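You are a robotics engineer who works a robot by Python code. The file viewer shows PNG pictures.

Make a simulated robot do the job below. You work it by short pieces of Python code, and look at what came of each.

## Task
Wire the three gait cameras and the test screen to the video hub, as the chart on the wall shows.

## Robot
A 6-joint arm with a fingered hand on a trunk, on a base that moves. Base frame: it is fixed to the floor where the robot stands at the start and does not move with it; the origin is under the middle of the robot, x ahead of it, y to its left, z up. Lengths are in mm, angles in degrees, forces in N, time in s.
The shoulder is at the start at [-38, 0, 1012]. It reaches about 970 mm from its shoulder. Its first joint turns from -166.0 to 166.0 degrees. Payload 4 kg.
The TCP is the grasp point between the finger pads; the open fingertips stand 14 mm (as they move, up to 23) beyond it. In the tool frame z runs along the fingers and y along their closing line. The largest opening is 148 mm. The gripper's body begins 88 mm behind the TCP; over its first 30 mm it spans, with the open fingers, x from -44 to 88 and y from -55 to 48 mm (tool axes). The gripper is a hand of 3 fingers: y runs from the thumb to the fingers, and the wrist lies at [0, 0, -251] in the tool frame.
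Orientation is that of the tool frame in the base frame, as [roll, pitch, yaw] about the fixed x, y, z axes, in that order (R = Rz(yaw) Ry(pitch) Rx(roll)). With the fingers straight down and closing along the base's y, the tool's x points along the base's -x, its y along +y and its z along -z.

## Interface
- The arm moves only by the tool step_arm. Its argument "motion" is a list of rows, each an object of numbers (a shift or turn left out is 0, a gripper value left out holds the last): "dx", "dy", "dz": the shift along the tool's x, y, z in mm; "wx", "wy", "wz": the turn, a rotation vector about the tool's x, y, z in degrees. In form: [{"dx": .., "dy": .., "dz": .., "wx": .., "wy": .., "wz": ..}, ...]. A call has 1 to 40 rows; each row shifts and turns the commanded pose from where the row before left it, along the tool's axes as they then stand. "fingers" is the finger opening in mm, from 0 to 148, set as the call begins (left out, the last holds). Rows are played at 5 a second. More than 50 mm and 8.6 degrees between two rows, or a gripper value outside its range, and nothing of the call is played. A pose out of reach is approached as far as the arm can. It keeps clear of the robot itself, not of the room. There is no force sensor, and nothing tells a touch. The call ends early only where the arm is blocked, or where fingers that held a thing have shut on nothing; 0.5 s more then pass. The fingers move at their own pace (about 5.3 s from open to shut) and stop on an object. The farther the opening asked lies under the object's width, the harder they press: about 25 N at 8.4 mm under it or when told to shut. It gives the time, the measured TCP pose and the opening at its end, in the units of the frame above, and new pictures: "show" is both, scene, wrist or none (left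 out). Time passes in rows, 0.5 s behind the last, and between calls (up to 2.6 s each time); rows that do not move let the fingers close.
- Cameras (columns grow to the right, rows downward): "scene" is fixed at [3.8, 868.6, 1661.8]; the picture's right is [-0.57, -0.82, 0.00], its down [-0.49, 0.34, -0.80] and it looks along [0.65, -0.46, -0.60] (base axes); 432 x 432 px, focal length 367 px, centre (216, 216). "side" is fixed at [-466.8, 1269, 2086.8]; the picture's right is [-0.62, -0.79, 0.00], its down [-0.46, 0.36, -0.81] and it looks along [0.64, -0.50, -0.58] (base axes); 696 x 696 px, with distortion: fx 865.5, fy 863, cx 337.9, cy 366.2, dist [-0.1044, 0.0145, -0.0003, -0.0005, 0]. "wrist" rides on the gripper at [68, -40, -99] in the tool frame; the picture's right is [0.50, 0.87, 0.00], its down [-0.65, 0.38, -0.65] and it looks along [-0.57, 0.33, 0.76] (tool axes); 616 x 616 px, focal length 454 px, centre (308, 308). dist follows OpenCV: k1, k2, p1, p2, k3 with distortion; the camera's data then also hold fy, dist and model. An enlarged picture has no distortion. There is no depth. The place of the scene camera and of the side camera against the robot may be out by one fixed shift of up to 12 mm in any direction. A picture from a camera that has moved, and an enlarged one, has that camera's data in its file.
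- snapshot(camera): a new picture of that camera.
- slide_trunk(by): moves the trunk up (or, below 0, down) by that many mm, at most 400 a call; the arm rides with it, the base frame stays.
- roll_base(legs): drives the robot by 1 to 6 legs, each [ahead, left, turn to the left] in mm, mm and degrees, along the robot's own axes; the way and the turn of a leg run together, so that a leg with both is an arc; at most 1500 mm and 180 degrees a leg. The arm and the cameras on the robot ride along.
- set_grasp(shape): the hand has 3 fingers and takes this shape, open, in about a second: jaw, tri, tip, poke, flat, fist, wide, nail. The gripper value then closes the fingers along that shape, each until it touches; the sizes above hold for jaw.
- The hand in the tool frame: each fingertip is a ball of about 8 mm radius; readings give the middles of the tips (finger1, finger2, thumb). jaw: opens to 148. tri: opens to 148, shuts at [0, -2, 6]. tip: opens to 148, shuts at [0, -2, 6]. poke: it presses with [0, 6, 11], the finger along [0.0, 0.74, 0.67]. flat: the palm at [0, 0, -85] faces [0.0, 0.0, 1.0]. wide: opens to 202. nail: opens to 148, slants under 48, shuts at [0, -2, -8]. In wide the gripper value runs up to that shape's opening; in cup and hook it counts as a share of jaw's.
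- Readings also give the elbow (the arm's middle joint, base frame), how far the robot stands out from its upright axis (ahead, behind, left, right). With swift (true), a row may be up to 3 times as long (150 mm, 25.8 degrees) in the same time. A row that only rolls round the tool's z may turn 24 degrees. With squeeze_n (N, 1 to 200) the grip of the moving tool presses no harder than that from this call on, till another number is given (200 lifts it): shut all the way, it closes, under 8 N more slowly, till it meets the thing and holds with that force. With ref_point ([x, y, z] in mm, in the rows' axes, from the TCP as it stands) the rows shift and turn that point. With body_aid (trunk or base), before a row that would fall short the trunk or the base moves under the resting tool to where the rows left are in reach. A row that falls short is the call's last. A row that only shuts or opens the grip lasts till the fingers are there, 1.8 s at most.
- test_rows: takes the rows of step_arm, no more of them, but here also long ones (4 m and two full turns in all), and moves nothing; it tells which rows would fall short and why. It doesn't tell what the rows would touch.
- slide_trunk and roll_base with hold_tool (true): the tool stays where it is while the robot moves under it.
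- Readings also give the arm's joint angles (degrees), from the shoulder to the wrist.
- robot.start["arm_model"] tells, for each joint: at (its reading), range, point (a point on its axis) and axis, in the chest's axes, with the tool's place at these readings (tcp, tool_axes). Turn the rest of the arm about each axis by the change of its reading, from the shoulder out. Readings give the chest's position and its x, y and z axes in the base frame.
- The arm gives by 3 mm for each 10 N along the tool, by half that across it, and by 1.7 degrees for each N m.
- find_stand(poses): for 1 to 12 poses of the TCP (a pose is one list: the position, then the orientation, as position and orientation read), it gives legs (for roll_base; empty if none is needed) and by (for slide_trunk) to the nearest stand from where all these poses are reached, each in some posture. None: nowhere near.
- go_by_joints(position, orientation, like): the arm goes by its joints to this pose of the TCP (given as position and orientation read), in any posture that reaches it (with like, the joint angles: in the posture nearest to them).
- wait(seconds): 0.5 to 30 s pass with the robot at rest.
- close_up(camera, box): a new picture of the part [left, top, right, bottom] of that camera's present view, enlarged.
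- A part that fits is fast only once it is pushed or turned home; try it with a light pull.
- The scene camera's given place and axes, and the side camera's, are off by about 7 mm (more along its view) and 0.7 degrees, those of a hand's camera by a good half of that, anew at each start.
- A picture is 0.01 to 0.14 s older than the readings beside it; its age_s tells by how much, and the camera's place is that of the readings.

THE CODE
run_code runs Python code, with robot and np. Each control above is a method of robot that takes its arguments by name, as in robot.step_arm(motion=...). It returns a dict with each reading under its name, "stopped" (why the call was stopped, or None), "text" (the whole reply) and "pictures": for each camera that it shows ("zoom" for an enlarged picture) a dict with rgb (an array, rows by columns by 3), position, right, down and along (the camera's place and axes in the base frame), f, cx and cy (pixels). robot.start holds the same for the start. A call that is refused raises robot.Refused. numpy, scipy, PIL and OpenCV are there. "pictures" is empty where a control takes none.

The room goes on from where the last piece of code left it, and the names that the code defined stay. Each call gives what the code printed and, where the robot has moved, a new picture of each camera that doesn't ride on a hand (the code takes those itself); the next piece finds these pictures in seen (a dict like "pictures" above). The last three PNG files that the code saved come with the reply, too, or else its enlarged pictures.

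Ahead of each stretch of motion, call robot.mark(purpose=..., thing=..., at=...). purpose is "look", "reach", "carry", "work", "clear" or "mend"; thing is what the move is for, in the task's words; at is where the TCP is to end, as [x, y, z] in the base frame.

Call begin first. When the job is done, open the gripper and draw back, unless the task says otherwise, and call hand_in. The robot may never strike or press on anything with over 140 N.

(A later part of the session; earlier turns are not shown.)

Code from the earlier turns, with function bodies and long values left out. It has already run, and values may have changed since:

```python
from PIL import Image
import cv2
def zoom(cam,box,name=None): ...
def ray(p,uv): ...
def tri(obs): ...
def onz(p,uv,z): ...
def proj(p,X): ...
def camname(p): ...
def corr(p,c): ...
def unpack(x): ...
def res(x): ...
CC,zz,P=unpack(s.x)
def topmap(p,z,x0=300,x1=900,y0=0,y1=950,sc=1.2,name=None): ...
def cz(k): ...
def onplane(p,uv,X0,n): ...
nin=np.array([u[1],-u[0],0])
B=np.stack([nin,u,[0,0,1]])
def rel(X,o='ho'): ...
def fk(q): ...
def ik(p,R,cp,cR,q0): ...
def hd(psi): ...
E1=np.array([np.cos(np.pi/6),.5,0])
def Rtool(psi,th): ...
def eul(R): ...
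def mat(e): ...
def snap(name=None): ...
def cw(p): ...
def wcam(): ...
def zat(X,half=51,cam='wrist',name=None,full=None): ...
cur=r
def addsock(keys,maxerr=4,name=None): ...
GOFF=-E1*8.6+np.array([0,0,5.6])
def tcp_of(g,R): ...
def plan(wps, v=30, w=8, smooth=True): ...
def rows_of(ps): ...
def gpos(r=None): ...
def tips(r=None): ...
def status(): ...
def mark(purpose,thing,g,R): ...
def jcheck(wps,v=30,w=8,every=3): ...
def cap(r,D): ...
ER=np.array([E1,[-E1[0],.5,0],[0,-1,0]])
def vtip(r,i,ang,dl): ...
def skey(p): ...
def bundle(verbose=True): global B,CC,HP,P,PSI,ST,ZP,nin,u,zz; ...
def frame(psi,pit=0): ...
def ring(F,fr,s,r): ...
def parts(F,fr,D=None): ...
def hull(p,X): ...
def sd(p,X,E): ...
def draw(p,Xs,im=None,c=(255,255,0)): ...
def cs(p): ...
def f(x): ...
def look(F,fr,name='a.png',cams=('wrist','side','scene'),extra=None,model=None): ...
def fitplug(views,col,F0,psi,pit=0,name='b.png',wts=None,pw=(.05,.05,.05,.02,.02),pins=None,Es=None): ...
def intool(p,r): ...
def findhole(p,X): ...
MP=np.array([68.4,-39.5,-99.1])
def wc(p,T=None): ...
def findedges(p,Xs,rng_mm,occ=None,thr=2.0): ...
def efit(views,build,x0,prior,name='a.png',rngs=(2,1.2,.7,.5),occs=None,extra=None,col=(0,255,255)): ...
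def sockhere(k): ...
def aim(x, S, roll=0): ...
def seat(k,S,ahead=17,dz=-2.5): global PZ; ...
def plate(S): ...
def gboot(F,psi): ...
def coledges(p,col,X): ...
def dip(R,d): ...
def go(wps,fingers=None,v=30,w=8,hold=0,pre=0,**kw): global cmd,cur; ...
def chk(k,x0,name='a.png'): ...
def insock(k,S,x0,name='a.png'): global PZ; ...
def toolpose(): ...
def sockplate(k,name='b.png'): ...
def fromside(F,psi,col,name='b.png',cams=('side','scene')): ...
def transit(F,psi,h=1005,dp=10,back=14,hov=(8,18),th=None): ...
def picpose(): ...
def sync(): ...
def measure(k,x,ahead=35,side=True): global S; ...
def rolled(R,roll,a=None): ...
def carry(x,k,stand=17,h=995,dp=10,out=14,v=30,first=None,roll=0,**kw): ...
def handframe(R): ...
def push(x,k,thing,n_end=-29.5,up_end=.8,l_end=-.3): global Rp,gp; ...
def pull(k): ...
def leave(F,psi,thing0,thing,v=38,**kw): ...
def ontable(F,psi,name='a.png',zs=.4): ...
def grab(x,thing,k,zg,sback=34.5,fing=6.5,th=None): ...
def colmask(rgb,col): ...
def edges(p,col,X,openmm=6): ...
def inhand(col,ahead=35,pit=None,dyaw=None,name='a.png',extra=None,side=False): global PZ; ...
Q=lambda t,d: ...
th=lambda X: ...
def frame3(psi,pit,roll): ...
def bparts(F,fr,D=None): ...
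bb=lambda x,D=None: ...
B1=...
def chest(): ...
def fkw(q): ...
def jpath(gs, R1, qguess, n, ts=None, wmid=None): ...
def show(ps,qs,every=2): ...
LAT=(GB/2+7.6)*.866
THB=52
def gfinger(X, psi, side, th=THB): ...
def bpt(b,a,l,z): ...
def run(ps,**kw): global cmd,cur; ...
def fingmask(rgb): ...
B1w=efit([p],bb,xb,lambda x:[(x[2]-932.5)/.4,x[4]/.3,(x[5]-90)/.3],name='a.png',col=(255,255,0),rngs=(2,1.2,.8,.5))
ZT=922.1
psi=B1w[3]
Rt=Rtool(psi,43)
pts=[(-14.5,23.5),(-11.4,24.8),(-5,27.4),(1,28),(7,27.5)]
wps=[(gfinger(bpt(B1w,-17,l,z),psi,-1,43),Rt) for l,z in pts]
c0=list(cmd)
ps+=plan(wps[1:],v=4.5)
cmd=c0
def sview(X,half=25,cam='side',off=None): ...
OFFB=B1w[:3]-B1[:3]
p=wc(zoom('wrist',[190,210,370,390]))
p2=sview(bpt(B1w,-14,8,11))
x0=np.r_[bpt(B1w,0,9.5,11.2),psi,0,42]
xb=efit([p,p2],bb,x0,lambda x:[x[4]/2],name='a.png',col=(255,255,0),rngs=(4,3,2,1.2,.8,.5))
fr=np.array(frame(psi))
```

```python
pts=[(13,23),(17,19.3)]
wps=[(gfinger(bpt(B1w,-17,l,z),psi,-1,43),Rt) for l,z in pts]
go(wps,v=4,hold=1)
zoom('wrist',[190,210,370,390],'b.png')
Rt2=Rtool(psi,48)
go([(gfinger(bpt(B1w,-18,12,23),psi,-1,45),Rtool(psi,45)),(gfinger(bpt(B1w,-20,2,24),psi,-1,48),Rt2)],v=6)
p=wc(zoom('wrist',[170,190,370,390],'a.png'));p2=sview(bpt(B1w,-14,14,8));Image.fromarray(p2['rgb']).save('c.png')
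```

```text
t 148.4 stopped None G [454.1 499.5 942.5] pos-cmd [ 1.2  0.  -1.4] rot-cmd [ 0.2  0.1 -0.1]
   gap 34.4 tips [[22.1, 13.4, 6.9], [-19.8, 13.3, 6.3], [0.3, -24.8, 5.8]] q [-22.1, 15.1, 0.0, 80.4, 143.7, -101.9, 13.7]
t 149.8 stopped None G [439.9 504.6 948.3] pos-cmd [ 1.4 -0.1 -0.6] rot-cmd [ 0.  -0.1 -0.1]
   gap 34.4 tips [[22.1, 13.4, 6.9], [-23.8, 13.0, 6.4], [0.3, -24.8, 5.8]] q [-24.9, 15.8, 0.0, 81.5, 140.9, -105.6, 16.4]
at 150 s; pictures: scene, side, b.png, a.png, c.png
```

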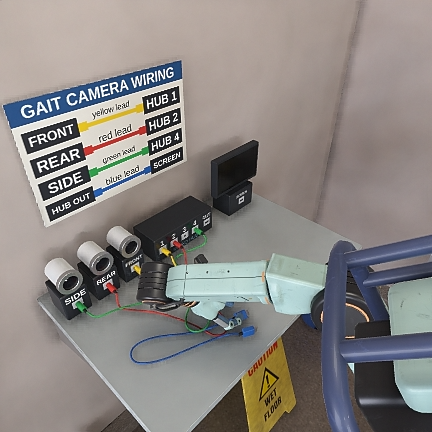

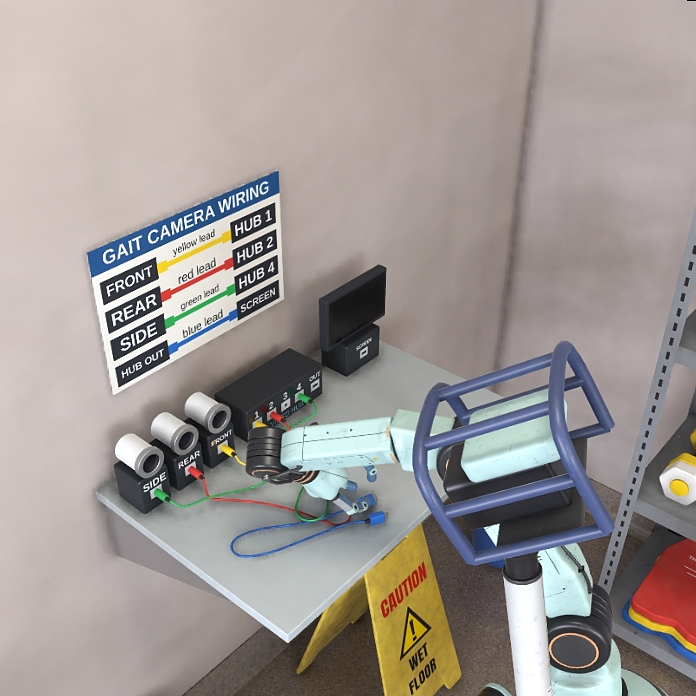

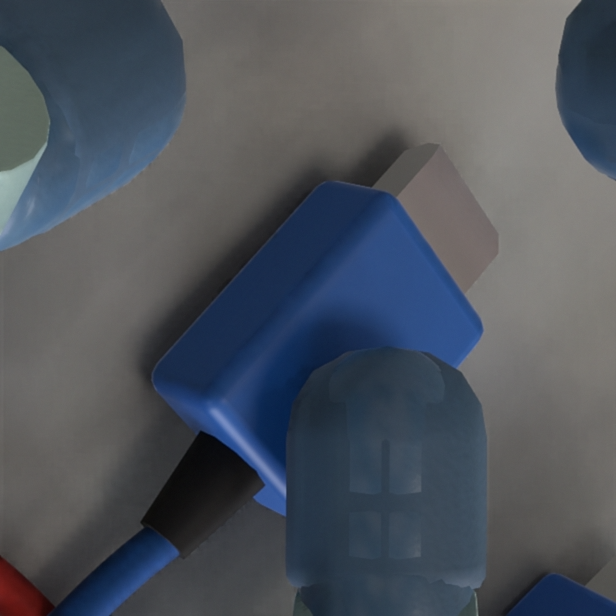

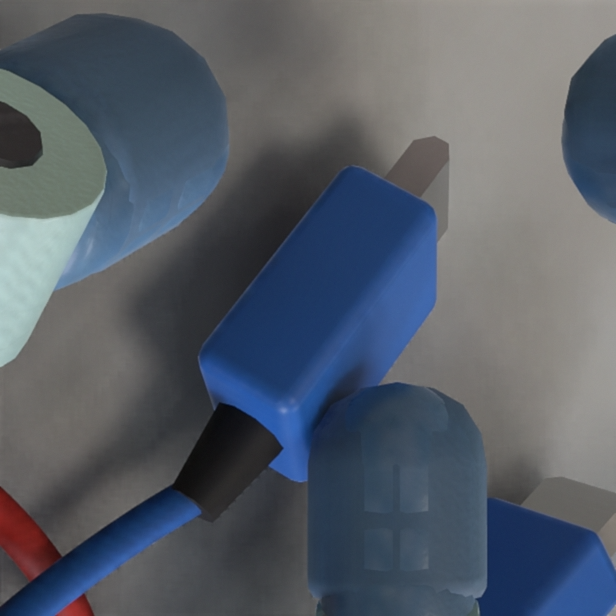

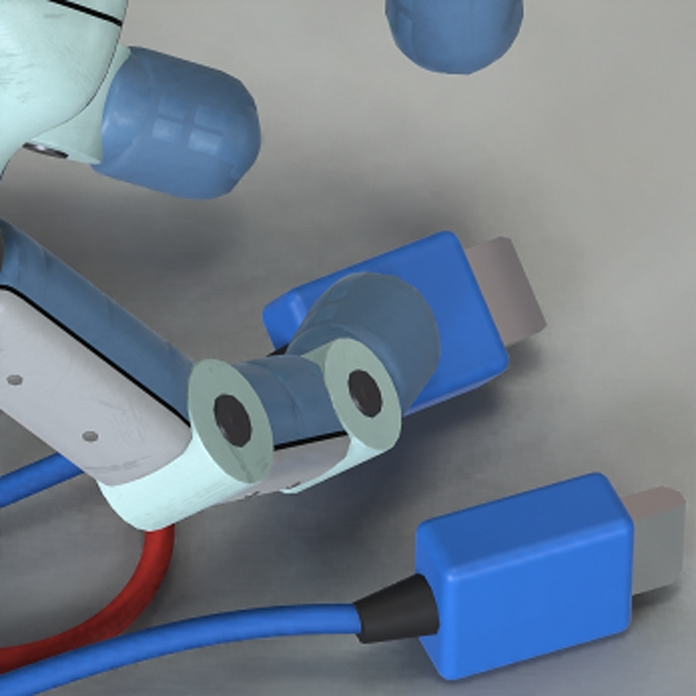

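```python
GB=20.
def pose_f(b,a,l,z,side,th,roll=0):
    # pose with the side fingertip (-1 right, +1 left) at (a,l,z) of plug b; roll>0 raises the left finger
    R=rolled(Rtool(b[3],th),roll,hd(b[3]));r=GB/2+7.6;t=ER[2 if side>0 else 1]*r+[0,0,5.8]
    return bpt(b,a,l,z)-R@t+R@GOFF,R
mark('mend','blue lead plug',*pose_f(B1w,-24,-15,25,1,42,-12))
go([pose_f(B1w,-22,25,36,1,44,-5),pose_f(B1w,-24,-10,34,1,42,-12),pose_f(B1w,-24,-15,29,1,42,-12)],fingers=GB,v=12)
p=wc(zoom('wrist',[100,130,360,390]));p2=sview(bpt(B1w,-14,0,10));snap('b.png')
xb=efit([p,p2],bb,B1w,lambda x:[x[4]/2],name='a.png',col=(255,255,0),rngs=(4,3,2,1.2,.8,.5));print(fr@(xb[:3]-bpt(B1w,0,0,0)))
```

```text
t 151.5 stopped None G [386.  518.5 952.2] pos-cmd [-0.8  0.2 -2.3] rot-cmd [-0.1 -0.3 -0.2]
   gap 20.6 tips [[16.1, 9.2, 5.2], [-14.5, 8.6, 5.5], [-0.4, -18.5, 6.1]] q [-25.1, 12.2, 0.0, 84.0, 151.4, -108.7, 10.7]
fit [415.6 492.  931.6 -89.9  -1.   95.5] sd [0.1 0.1 0.2 0.3 0.5 1.1] n [[27, 0, 22], [40, 25, 21]] cost 9.6
[-1.9  2.4  9.5]
at 152 s; pictures: scene, side, b.png, a.png
```

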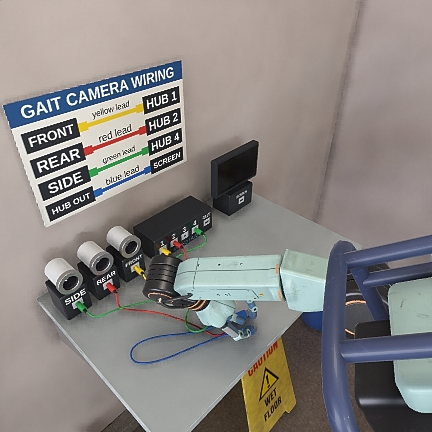

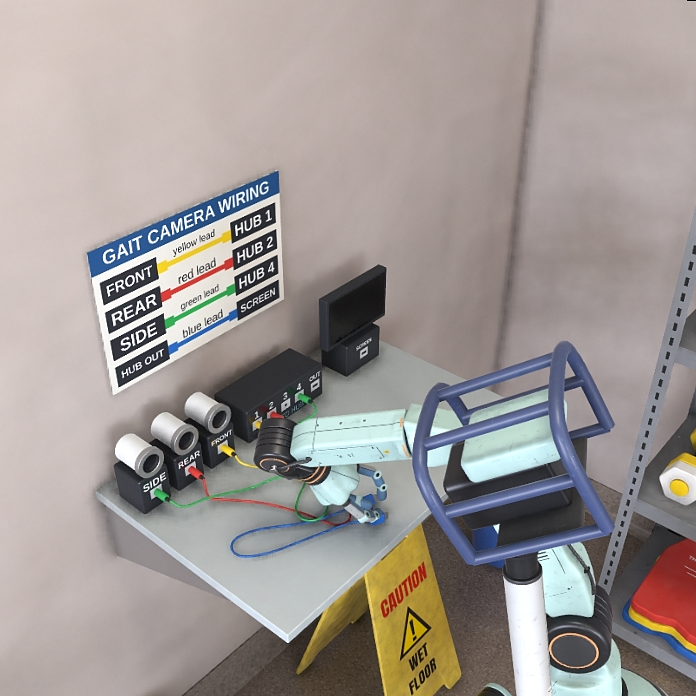

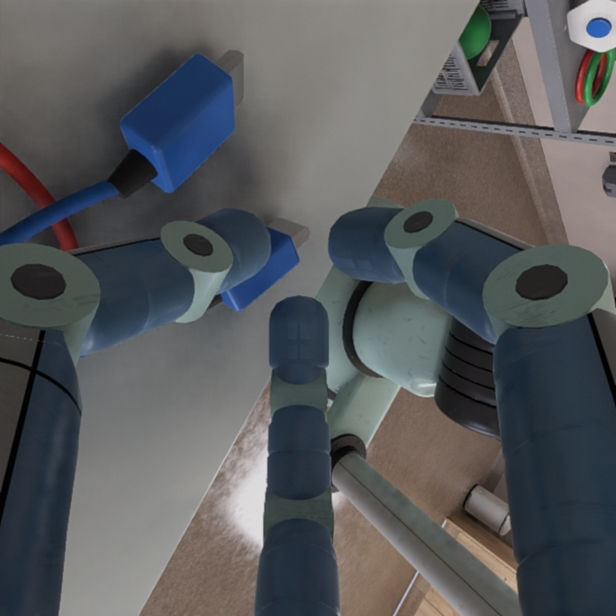

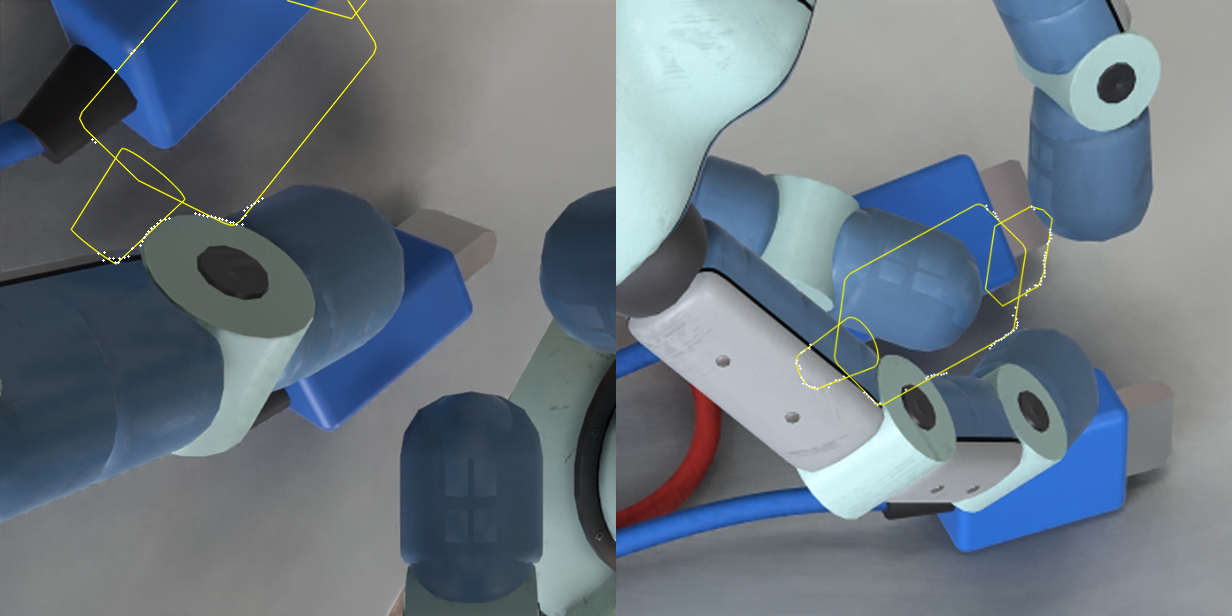

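```python
print(ER,E1,MP,THB,LAT)
p=snap('a.png')
psi=B1w[3]
x0=np.r_[bpt(B1w,0,11,10.5),psi,-4,40]
vw=[wc(zat(x0[:3]-12*hd(psi),half=110)),sview(x0[:3]-12*hd(psi)),sview(x0[:3]-12*hd(psi),half=18,cam='scene')]
ims=[cv2.resize(draw(v,bb(x0)),(616,616)) for v in vw]
Image.fromarray(np.hstack(ims)).save('b.png')
```

```text
[[ 0.9  0.5  0. ]
 [-0.9  0.5  0. ]
 [ 0.  -1.   0. ]] [0.9 0.5 0. ] [ 68.4 -39.5 -99.1] 52 21.3036
at 152 s; pictures: a.png, b.png
```

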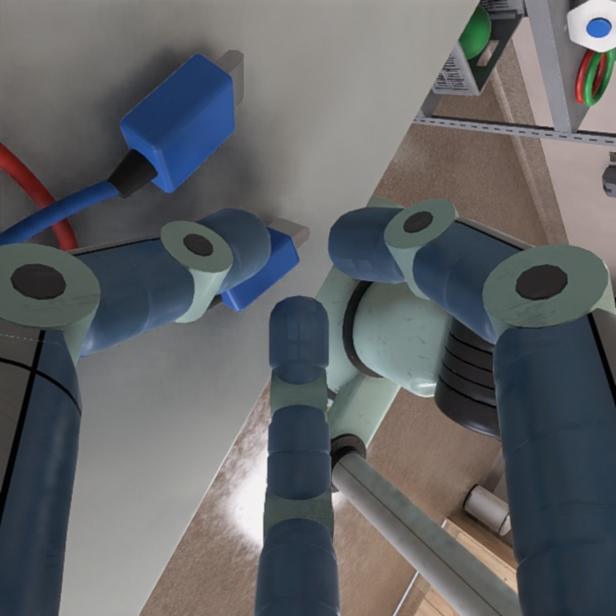

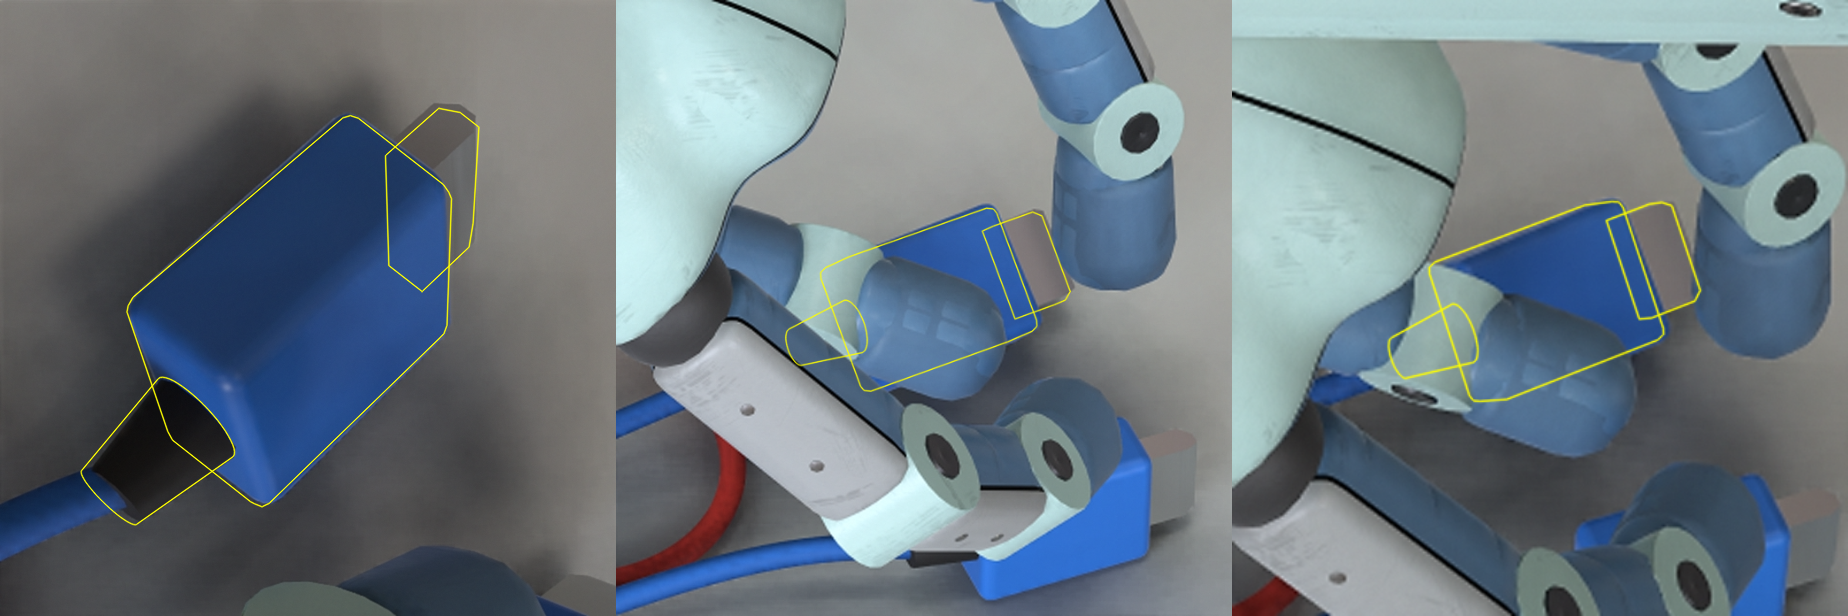

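```python
xb=efit(vw,bb,x0,lambda x:(x-x0)/np.array([5,5,5,10,10,20]),name='a.png')
Xs=bb(xb);print('lowest',Xs[0][:,2].min()-ZT,'highest',Xs[0][:,2].max()-ZT)
fr=np.array(frame(psi))
def inb(X): 
    d=(np.atleast_2d(X)-B1w[:3])@fr.T;d[:,2]=np.atleast_2d(X)[:,2]-ZT;return d
print(inb(xb[:3]),inb(xb[:3]-27.5*frame3(*xb[3:])[0]))
print(inb(tips()))
s=robot.snapshot(camera='side')['pictures']['side'];Image.fromarray(s['rgb']).save('b.png')
z=zat(np.array([480,600,925]),half=130,cam='side',name='c.png')
```

```text
fit [423.9 488.4 932.2 -96.7  -3.2  36.7] sd [0.  0.1 0.1 0.1 0.3 0.3] n [[159, 50, 52], [39, 48, 2], [82, 45, 1]] cost 21.2
lowest -0.05319762068404543 highest 21.769033544230524
[[ 0.6 11.1 10.1]] [[-26.9  10.6  11.6]]
[[ -4.2 -26.8  48.2]
 [-24.  -44.9  33.4]
 [-24.4 -15.3  25.9]]
at 152 s; pictures: a.png, b.png, c.png
```

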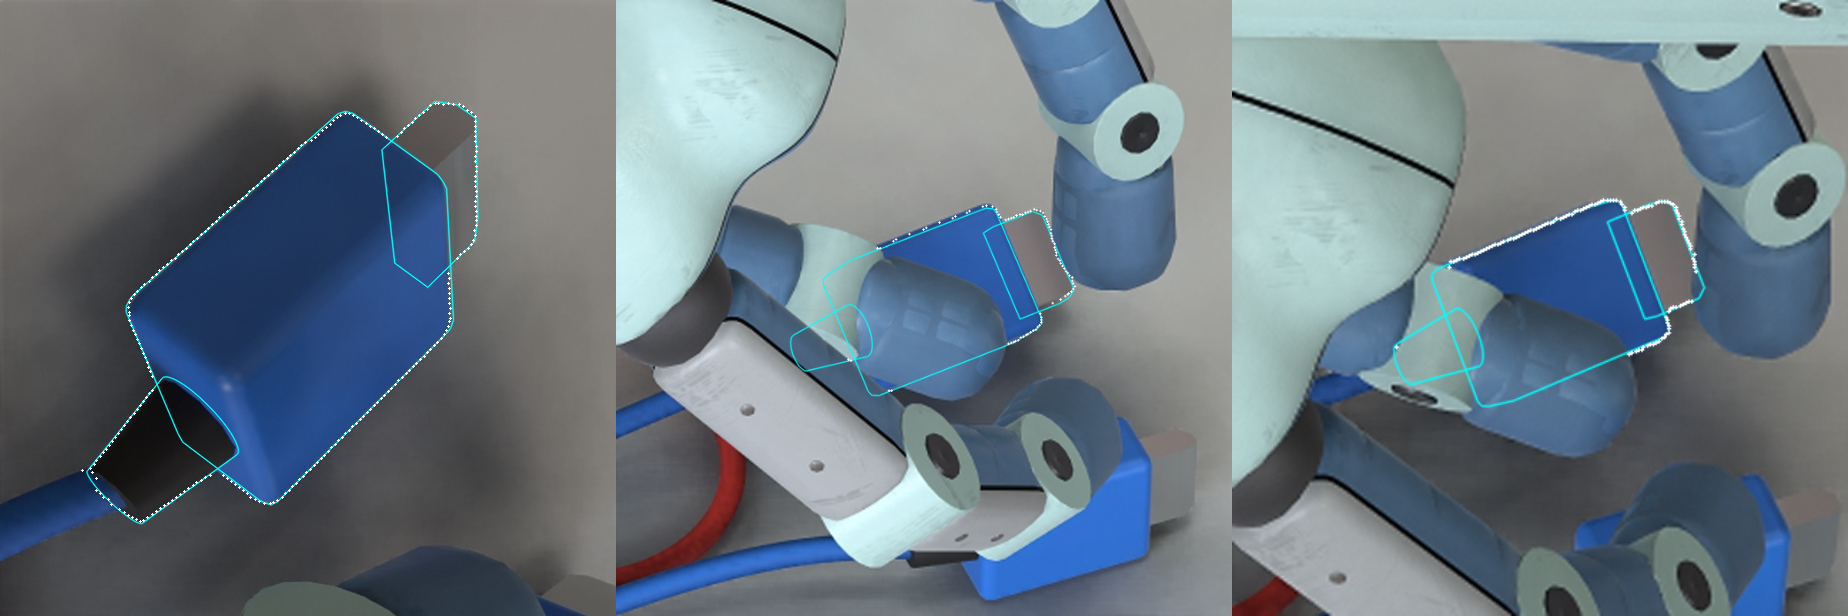

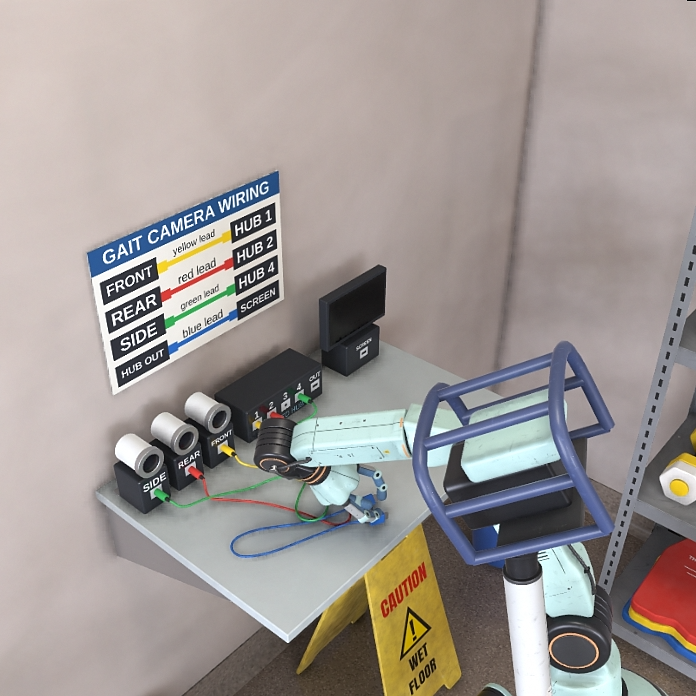

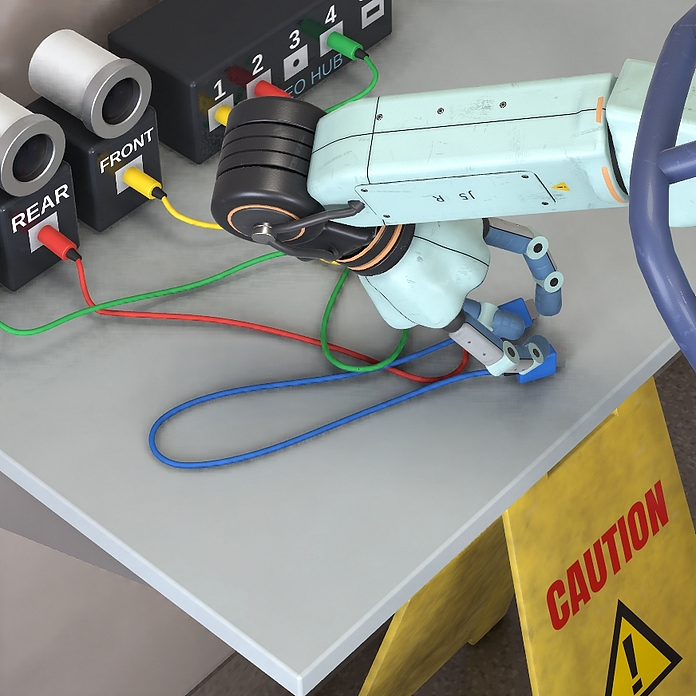

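```python
tc=cmd[0]+np.array(cur['fingertips'])@cmd[1].T
print('cmd tips',inb(tc),'meas',inb(tips()))
dz=(inb(tc)-inb(tips()))[2,2];print(dz)
dz=np.clip(dz,0,2)
wps=[pose_f(B1w,-21,1,28+dz,1,42,-8),pose_f(B1w,-21,13,23+dz,1,42,-6),pose_f(B1w,-21,20,20.5+dz,1,42,-3),pose_f(B1w,-21,28,19.9+dz,1,42,0)]
for g,R in wps: print(inb(tcp_of(g,R)+np.array(cur['fingertips'])@R.T))
mark('reach','blue lead',*wps[-1])
go(wps,v=7,hold=1)
print(inb(tips()))
x0=np.r_[bpt(B1w,0.6,16.5,6.5),xb[3],-1,3]
vw=[wc(zat(x0[:3]-12*hd(psi),half=110)),sview(x0[:3]-12*hd(psi)),sview(x0[:3]-12*hd(psi),half=18,cam='scene')]
ims=[cv2.resize(draw(v,bb(x0)),(616,616)) for v in vw]
Image.fromarray(np.hstack(ims)).save('b.png')
```

```text
cmd tips [[ -4.1 -25.9  50.5]
 [-23.8 -44.2  35.8]
 [-24.4 -14.6  28.1]] meas [[ -4.2 -26.8  48.2]
 [-24.  -44.9  33.4]
 [-24.4 -15.3  25.9]]
2.279116181908762
[[ -1.1 -11.4  50.7]
 [-20.8 -28.6  34.7]
 [-21.4   1.5  29.2]]
[[ -1.1  -0.1  45.2]
 [-20.8 -16.7  28.7]
 [-21.4  13.5  24.2]]
[[ -1.1   5.8  42. ]
 [-20.8  -9.9  24.7]
 [-21.4  20.5  21.7]]
[[ -1.1  12.8  40.6]
 [-20.8  -1.9  22.5]
 [-21.4  28.6  21.1]]
t 153.6 stopped None G [428.6 510.1 942.7] pos-cmd [ 0.1  0.5 -1.6] rot-cmd [ 0.2 -0.1 -0.2]
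   gap 21.5 tips [[16.1, 9.2, 5.2], [-14.8, 8.5, 6.0], [-0.4, -18.5, 6.1]] q [-24.5, 12.2, 0.0, 84.6, 145.2, -101.3, 16.8]
[[ -1.6  12.8  39. ]
 [-21.3  -2.   20.3]
 [-21.9  28.6  19.6]]
at 154 s; pictures: scene, side, b.png
```

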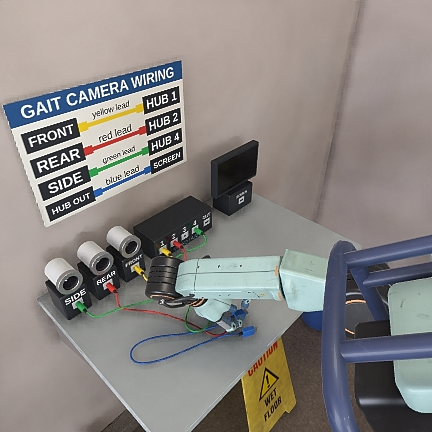

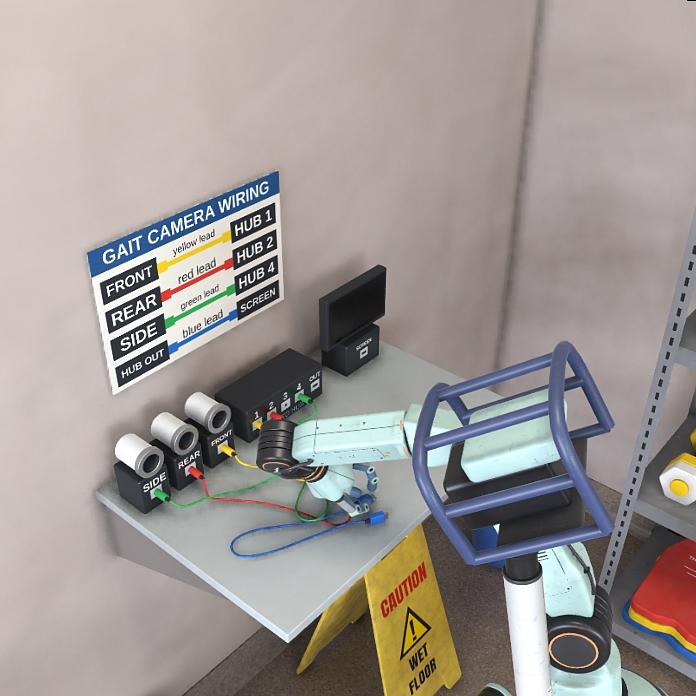

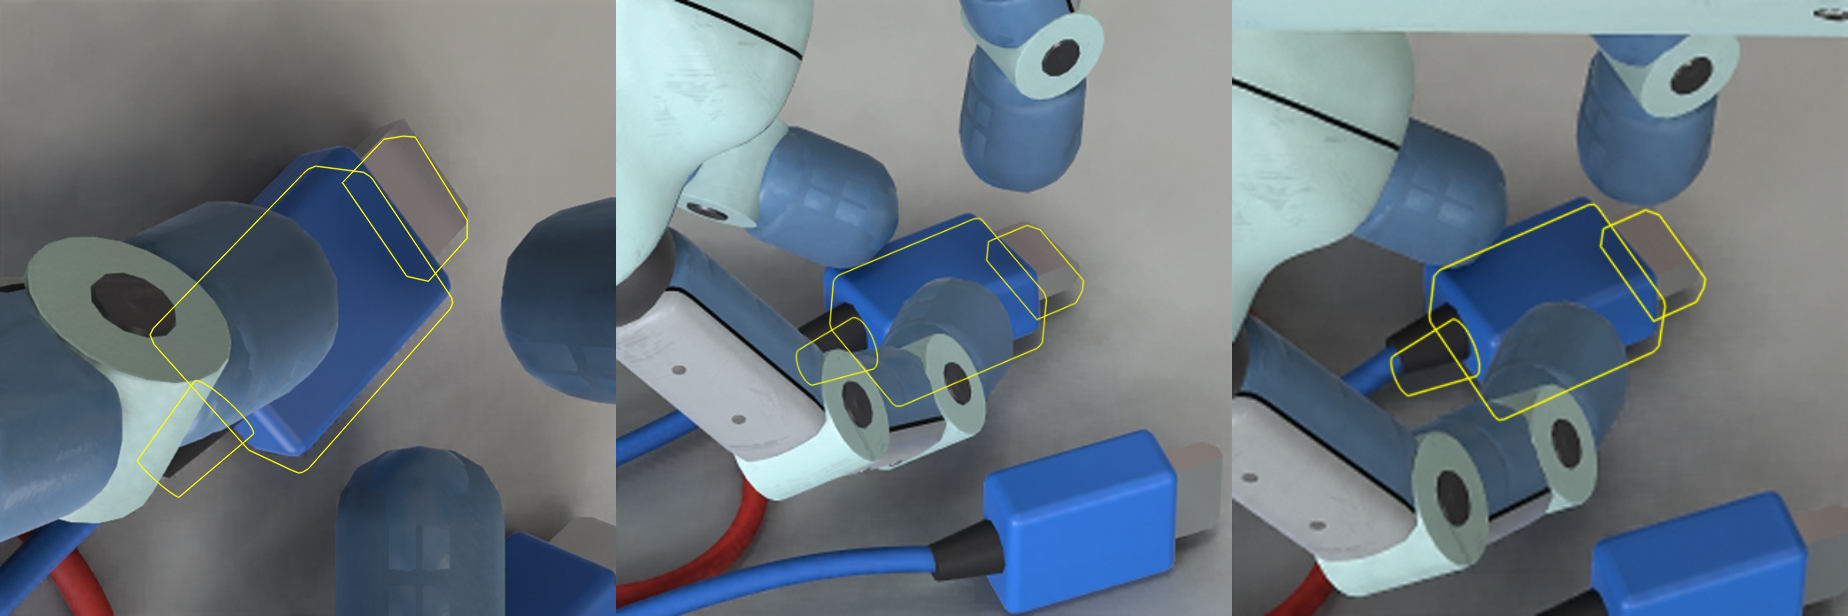

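```python
x0=np.r_[bpt(B1w,0.3,18,6.3),xb[3],-1,2]
xb=efit(vw,bb,x0,lambda x:(x-x0)/np.array([5,5,5,10,10,20]),name='a.png')
print(inb(xb[:3]),inb(xb[:3]-27.5*frame3(*xb[3:])[0]))
print(inb(tips()))
```

```text
fit [431.1 487.1 929.2 -98.1  -1.5  -9.7] sd [0.1 0.1 0.1 0.1 0.2 0.5] n [[51, 53, 18], [81, 52, 12], [82, 55, 43]] cost 15.6
[[ 0.8 18.4  7.1]] [[-26.7  18.5   7.8]]
[[ -1.6  12.8  39. ]
 [-21.3  -2.   20.3]
 [-21.9  28.6  19.6]]
at 154 s; pictures: a.png
```

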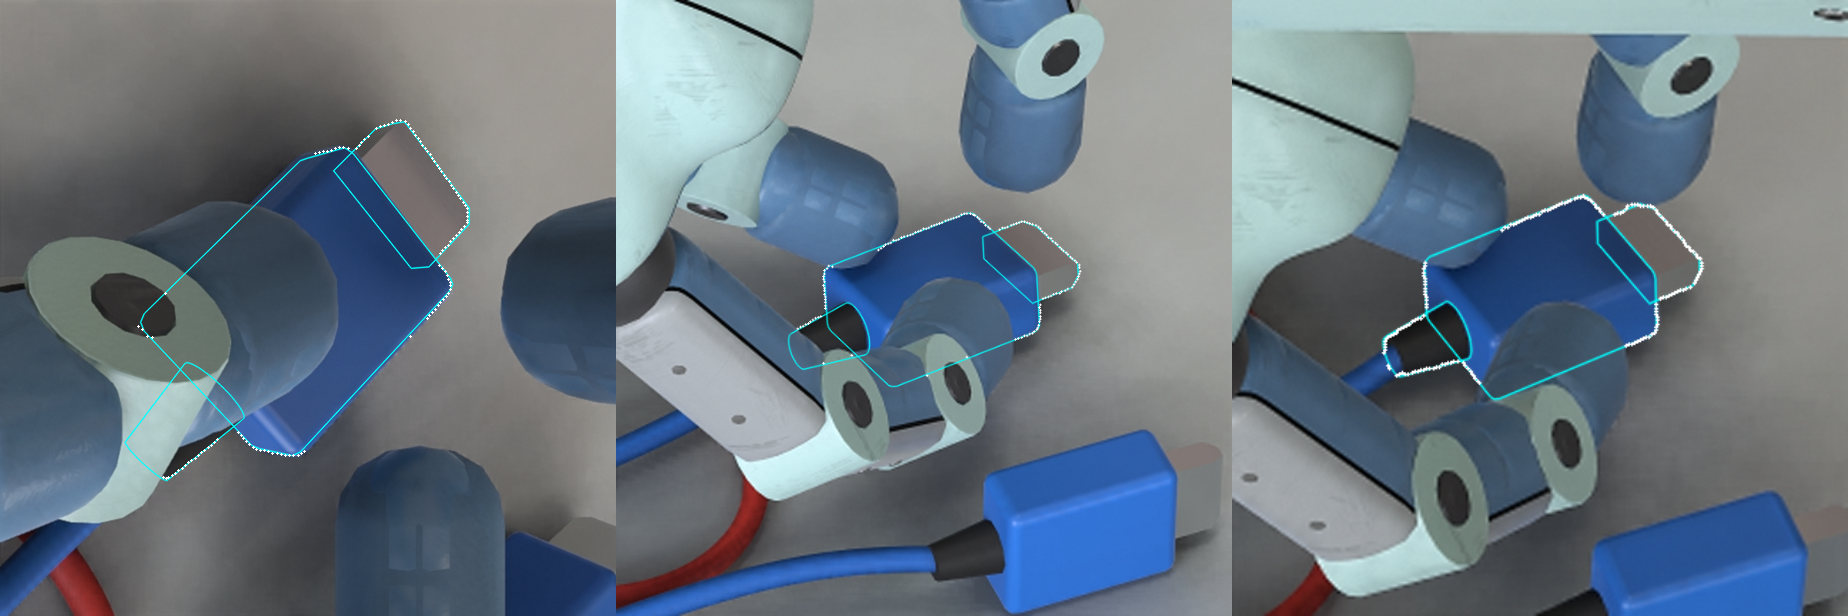

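```python
GB=23.5
def pose_c(b,a,l,z,th,roll=0,gap=None):
    # pose with the middle between the two side fingertips at (a,l,z) of plug b
    R=rolled(Rtool(b[3],th),roll,hd(b[3]));r=(gap or GB)/2+7.6;t=(ER[1]+ER[2])/2*r+[0,0,5.8]
    return bpt(b,a,l,z)-R@t+R@GOFF,R
g,R=pose_f(B1w,-21,28,19.9+dz,1,42,0)
wps=[pose_c(B1w,-21.3,16.2,18.2+1.9,43),pose_c(B1w,-21.3,17.9,15.3+1.9,45),pose_c(B1w,-21.3,17.9,7.2+1.7,52,1)]
for g,R in wps: print(inb(tcp_of(g,R)+(ER*(GB/2+7.6)+[0,0,5.8])@R.T))
mark('reach','blue lead',*wps[-1])
go(wps,v=4,w=4,hold=1,fingers=GB)
print(inb(tips()))
x0=np.r_[bpt(B1w,0.8,18.4,6.3),xb[3],-1,0]
vw=[wc(zat(x0[:3]-12*hd(psi),half=110)),sview(x0[:3]-12*hd(psi)),sview(x0[:3]-12*hd(psi),half=18,cam='scene')]
xb=efit(vw,bb,x0,lambda x:(x-x0)/np.array([5,5,5,10,10,20]),name='a.png')
print(inb(xb[:3]),inb(xb[:3]-27.5*frame3(*xb[3:])[0]))
```

```text
[[ -0.1  16.2  39.9]
 [-21.3  -0.6  20.1]
 [-21.3  33.   20.1]]
[[ -0.8  17.9  37.7]
 [-21.3   1.1  17.2]
 [-21.3  34.7  17.2]]
[[ -3.4  17.5  31.8]
 [-21.3   1.1   8.6]
 [-21.3  34.7   9.2]]
t 156.2 stopped None G [432.6 509.8 931.4] pos-cmd [-1.   1.1 -0.6] rot-cmd [ 0.3  0.1 -0.2]
   gap 21.9 tips [[17.2, 8.7, 5.8], [-17.3, 9.5, 7.1], [-0.3, -19.6, 6.1]] q [-26.4, 17.9, 0.0, 83.3, 139.2, -106.0, 19.9]
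[[ -4.4  17.4  31. ]
 [-21.7  -0.1   6.8]
 [-22.3  33.6   8.1]]
fit [432.2 487.4 928.5 -94.4  -5.2   0.6] sd [0.  0.  0.1 0.1 0.2 0.6] n [[113, 47, 42], [109, 54, 36], [79, 32, 39]] cost 18.3
[[ 0.4 19.5  6.4]] [[-26.9  17.8   8.9]]
at 157 s; pictures: scene, side, a.png
```

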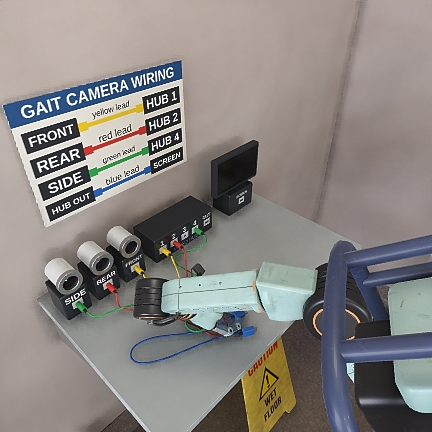

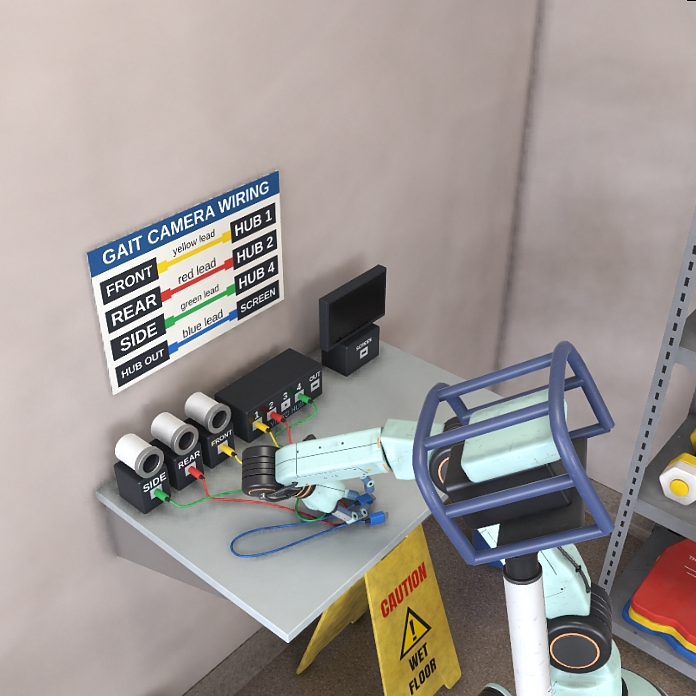

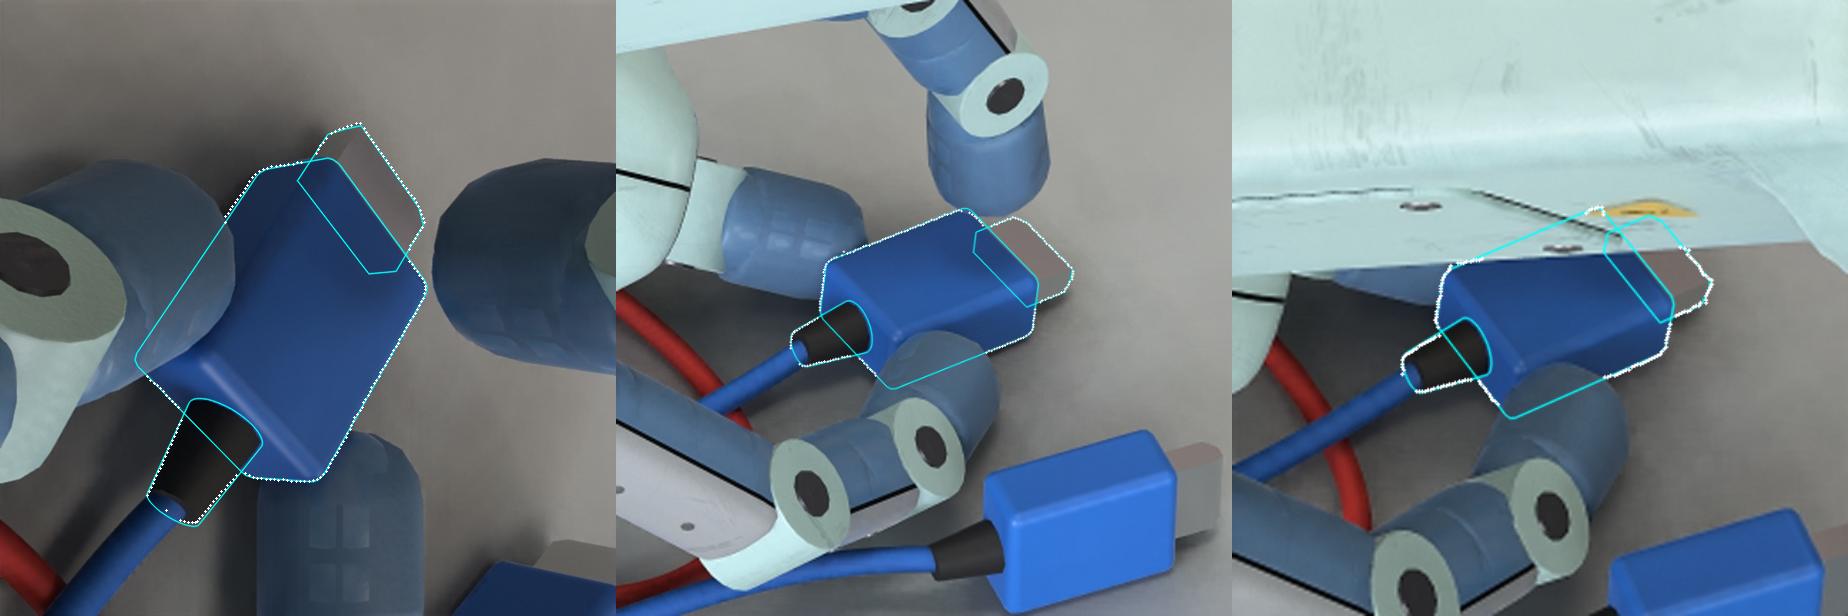

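```python
go([],hold=1,fingers=2,squeeze_n=8)
print(inb(tips()))
x0=xb.copy()
vw=[wc(zat(x0[:3]-12*hd(psi),half=110)),sview(x0[:3]-12*hd(psi))]
xb=efit(vw,bb,x0,lambda x:(x-x0)/np.array([5,5,5,10,10,20]),name='a.png')
print(inb(xb[:3]),inb(xb[:3]-27.5*frame3(*xb[3:])[0]))
```

```text
t 158.2 stopped None G [432.7 509.7 931.4] pos-cmd [-0.9  1.  -0.6] rot-cmd [ 0.3  0.1 -0.2]
   gap 18.3 tips [[2.7, 0.7, 2.7], [-14.2, 9.7, 5.1], [0.3, -19.7, 5.5]] q [-26.4, 17.9, 0.0, 83.3, 139.2, -106.0, 19.9]
[[-17.   17.4  19.9]
 [-21.5   1.4  10.3]
 [-22.4  34.1   8.8]]
fit [433.8 487.3 928.7 -93.3  -7.7  -2. ] sd [0.1 0.1 0.1 0.2 0.2 0.7] n [[36, 47, 42], [59, 51, 36]] cost 8.2
[[ 0.3 21.1  6.6]] [[-26.9  18.9  10.3]]
at 158 s; pictures: scene, side, a.png
```

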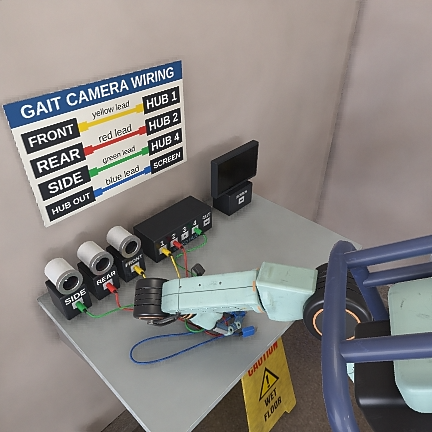

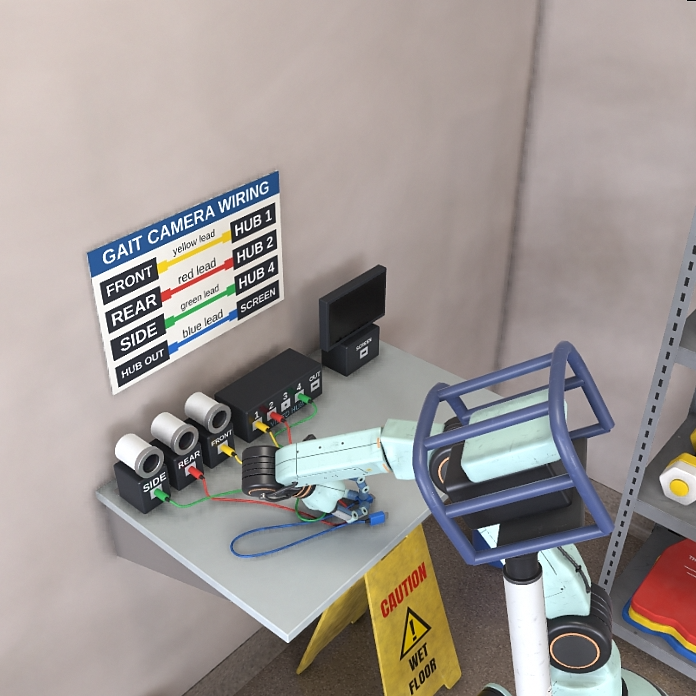

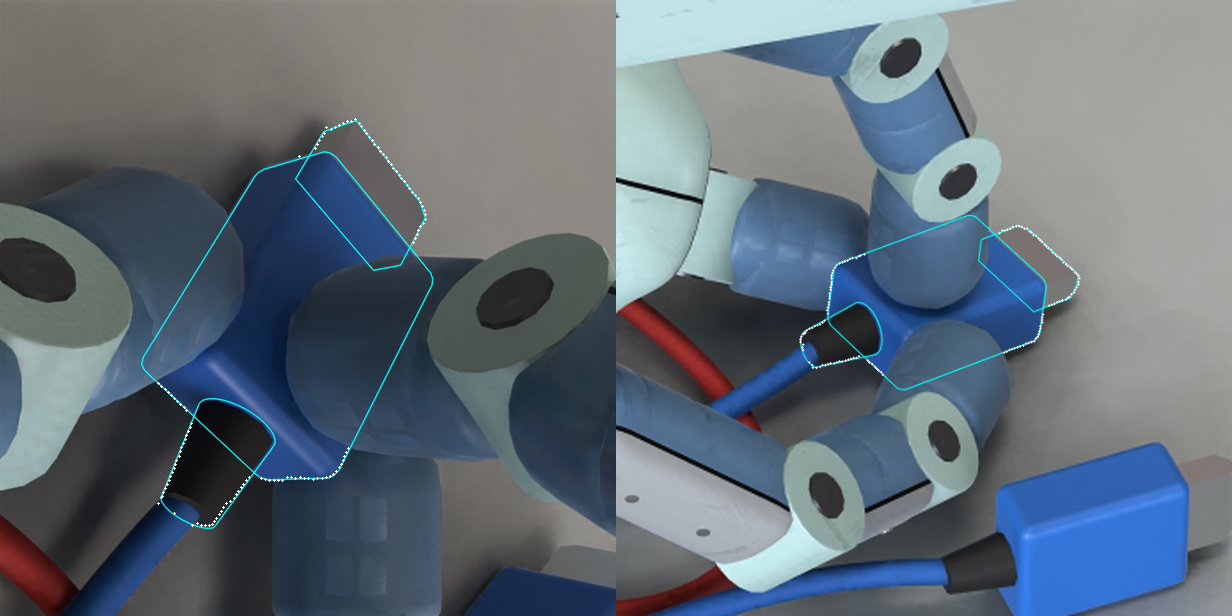

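```python
S=P['ho']+np.array([0.3,1.8,-0.5])@B
g1,R1=aim(xb,S-24*nin,roll=2)
print(g1,np.degrees(np.arccos(-R1[2,2])))
gs=[np.array([432,498,950.]),np.array([455,440,964.]),np.array([525,385,968.]),np.array([620,360,968.]),g1]
ps,qs=jpath(gs,R1,[0,20,60,95,21,-43],24,ts=[0,.1,.3,.55,.78,1])
show(ps,qs)
```

```text
[704.2 370.4 962. ] 59.750863403854176
0 G [432.9 507.7 935.4] wrist [ 446.   701.3 1103.6] cam z 1041 yaw -95 tilt 51 roll 2 [ -27.    15.7   86.   138.1 -103.9   19.5]
2 G [432.  499.1 949.2] wrist [ 396.1  677.9 1129.9] cam z 1062 yaw -84 tilt 47 roll 6 [-28.9   6.6  95.8 133.8 -93.8  16.6]
4 G [437.4 477.1 957.7] wrist [ 356.1  634.2 1143.8] cam z 1077 yaw -72 tilt 45 roll 11 [-27.8  -2.6 106.  128.9 -81.9  13.3]
6 G [450.7 447.3 963.1] wrist [ 335.   585.  1146.3] cam z 1086 yaw -63 tilt 46 roll 16 [-23.2  -9.5 113.6 123.9 -70.   10. ]
8 G [468.1 423.8 965.6] wrist [ 324.2  543.5 1141.4] cam z 1090 yaw -55 tilt 49 roll 19 [-17.5 -13.8 119.  118.9 -58.2   6.7]
10 G [493.7 402.5 967.3] wrist [ 328.3  506.9 1133.7] cam z 1090 yaw -48 tilt 51 roll 21 [-10.4 -15.2 121.4 114.  -46.3   3.4]
12 G [523.4 385.7 968. ] wrist [ 340.9  473.6 1125.7] cam z 1089 yaw -41 tilt 54 roll 21 [ -3.2 -14.4 121.9 109.  -34.4   0. ]
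14 G [558.1 372.3 968. ] wrist [ 362.   441.  1118.8] cam z 1087 yaw -34 tilt 56 roll 20 [  3.8 -11.8 120.2 104.  -22.6  -3.3]
16 G [597.5 362.1 968. ] wrist [ 390.7  407.5 1113.2] cam z 1084 yaw -26 tilt 57 roll 19 [ 10.2  -7.5 116.3  99.1 -10.7  -6.6]
18 G [634.5 360.1 967.8] wrist [ 420.6  375.6 1108.9] cam z 1081 yaw -16 tilt 58 roll 17 [ 15.4  -2.8 111.3  94.1   1.2  -9.9]
20 G [669.5 362.6 965.6] wrist [ 454.2  343.8 1104.1] cam z 1077 yaw -6 tilt 59 roll 16 [ 19.6   2.7 104.8  89.1  13.  -13.3]
22 G [698.4 368.6 962.6] wrist [ 487.1  317.8 1099.4] cam z 1072 yaw 4 tilt 60 roll 14 [ 22.3   8.3  97.8  84.9  23.1 -16.1]
23 G [704.2 370.4 962. ] wrist [ 494.5  312.8 1098.4] cam z 1071 yaw 6 tilt 60 roll 14 [ 22.7   9.5  96.1  84.   25.2 -16.7]
max step 20.593302688808574 7.195696021035965
every row is in reach
fingertips at the last pose, as now bent (base frame): [[709.0, 369.0, 972.0], [706.0, 356.0, 959.0], [701.0, 387.0, 964.0]]
at 158 s; pictures: scene, side
```

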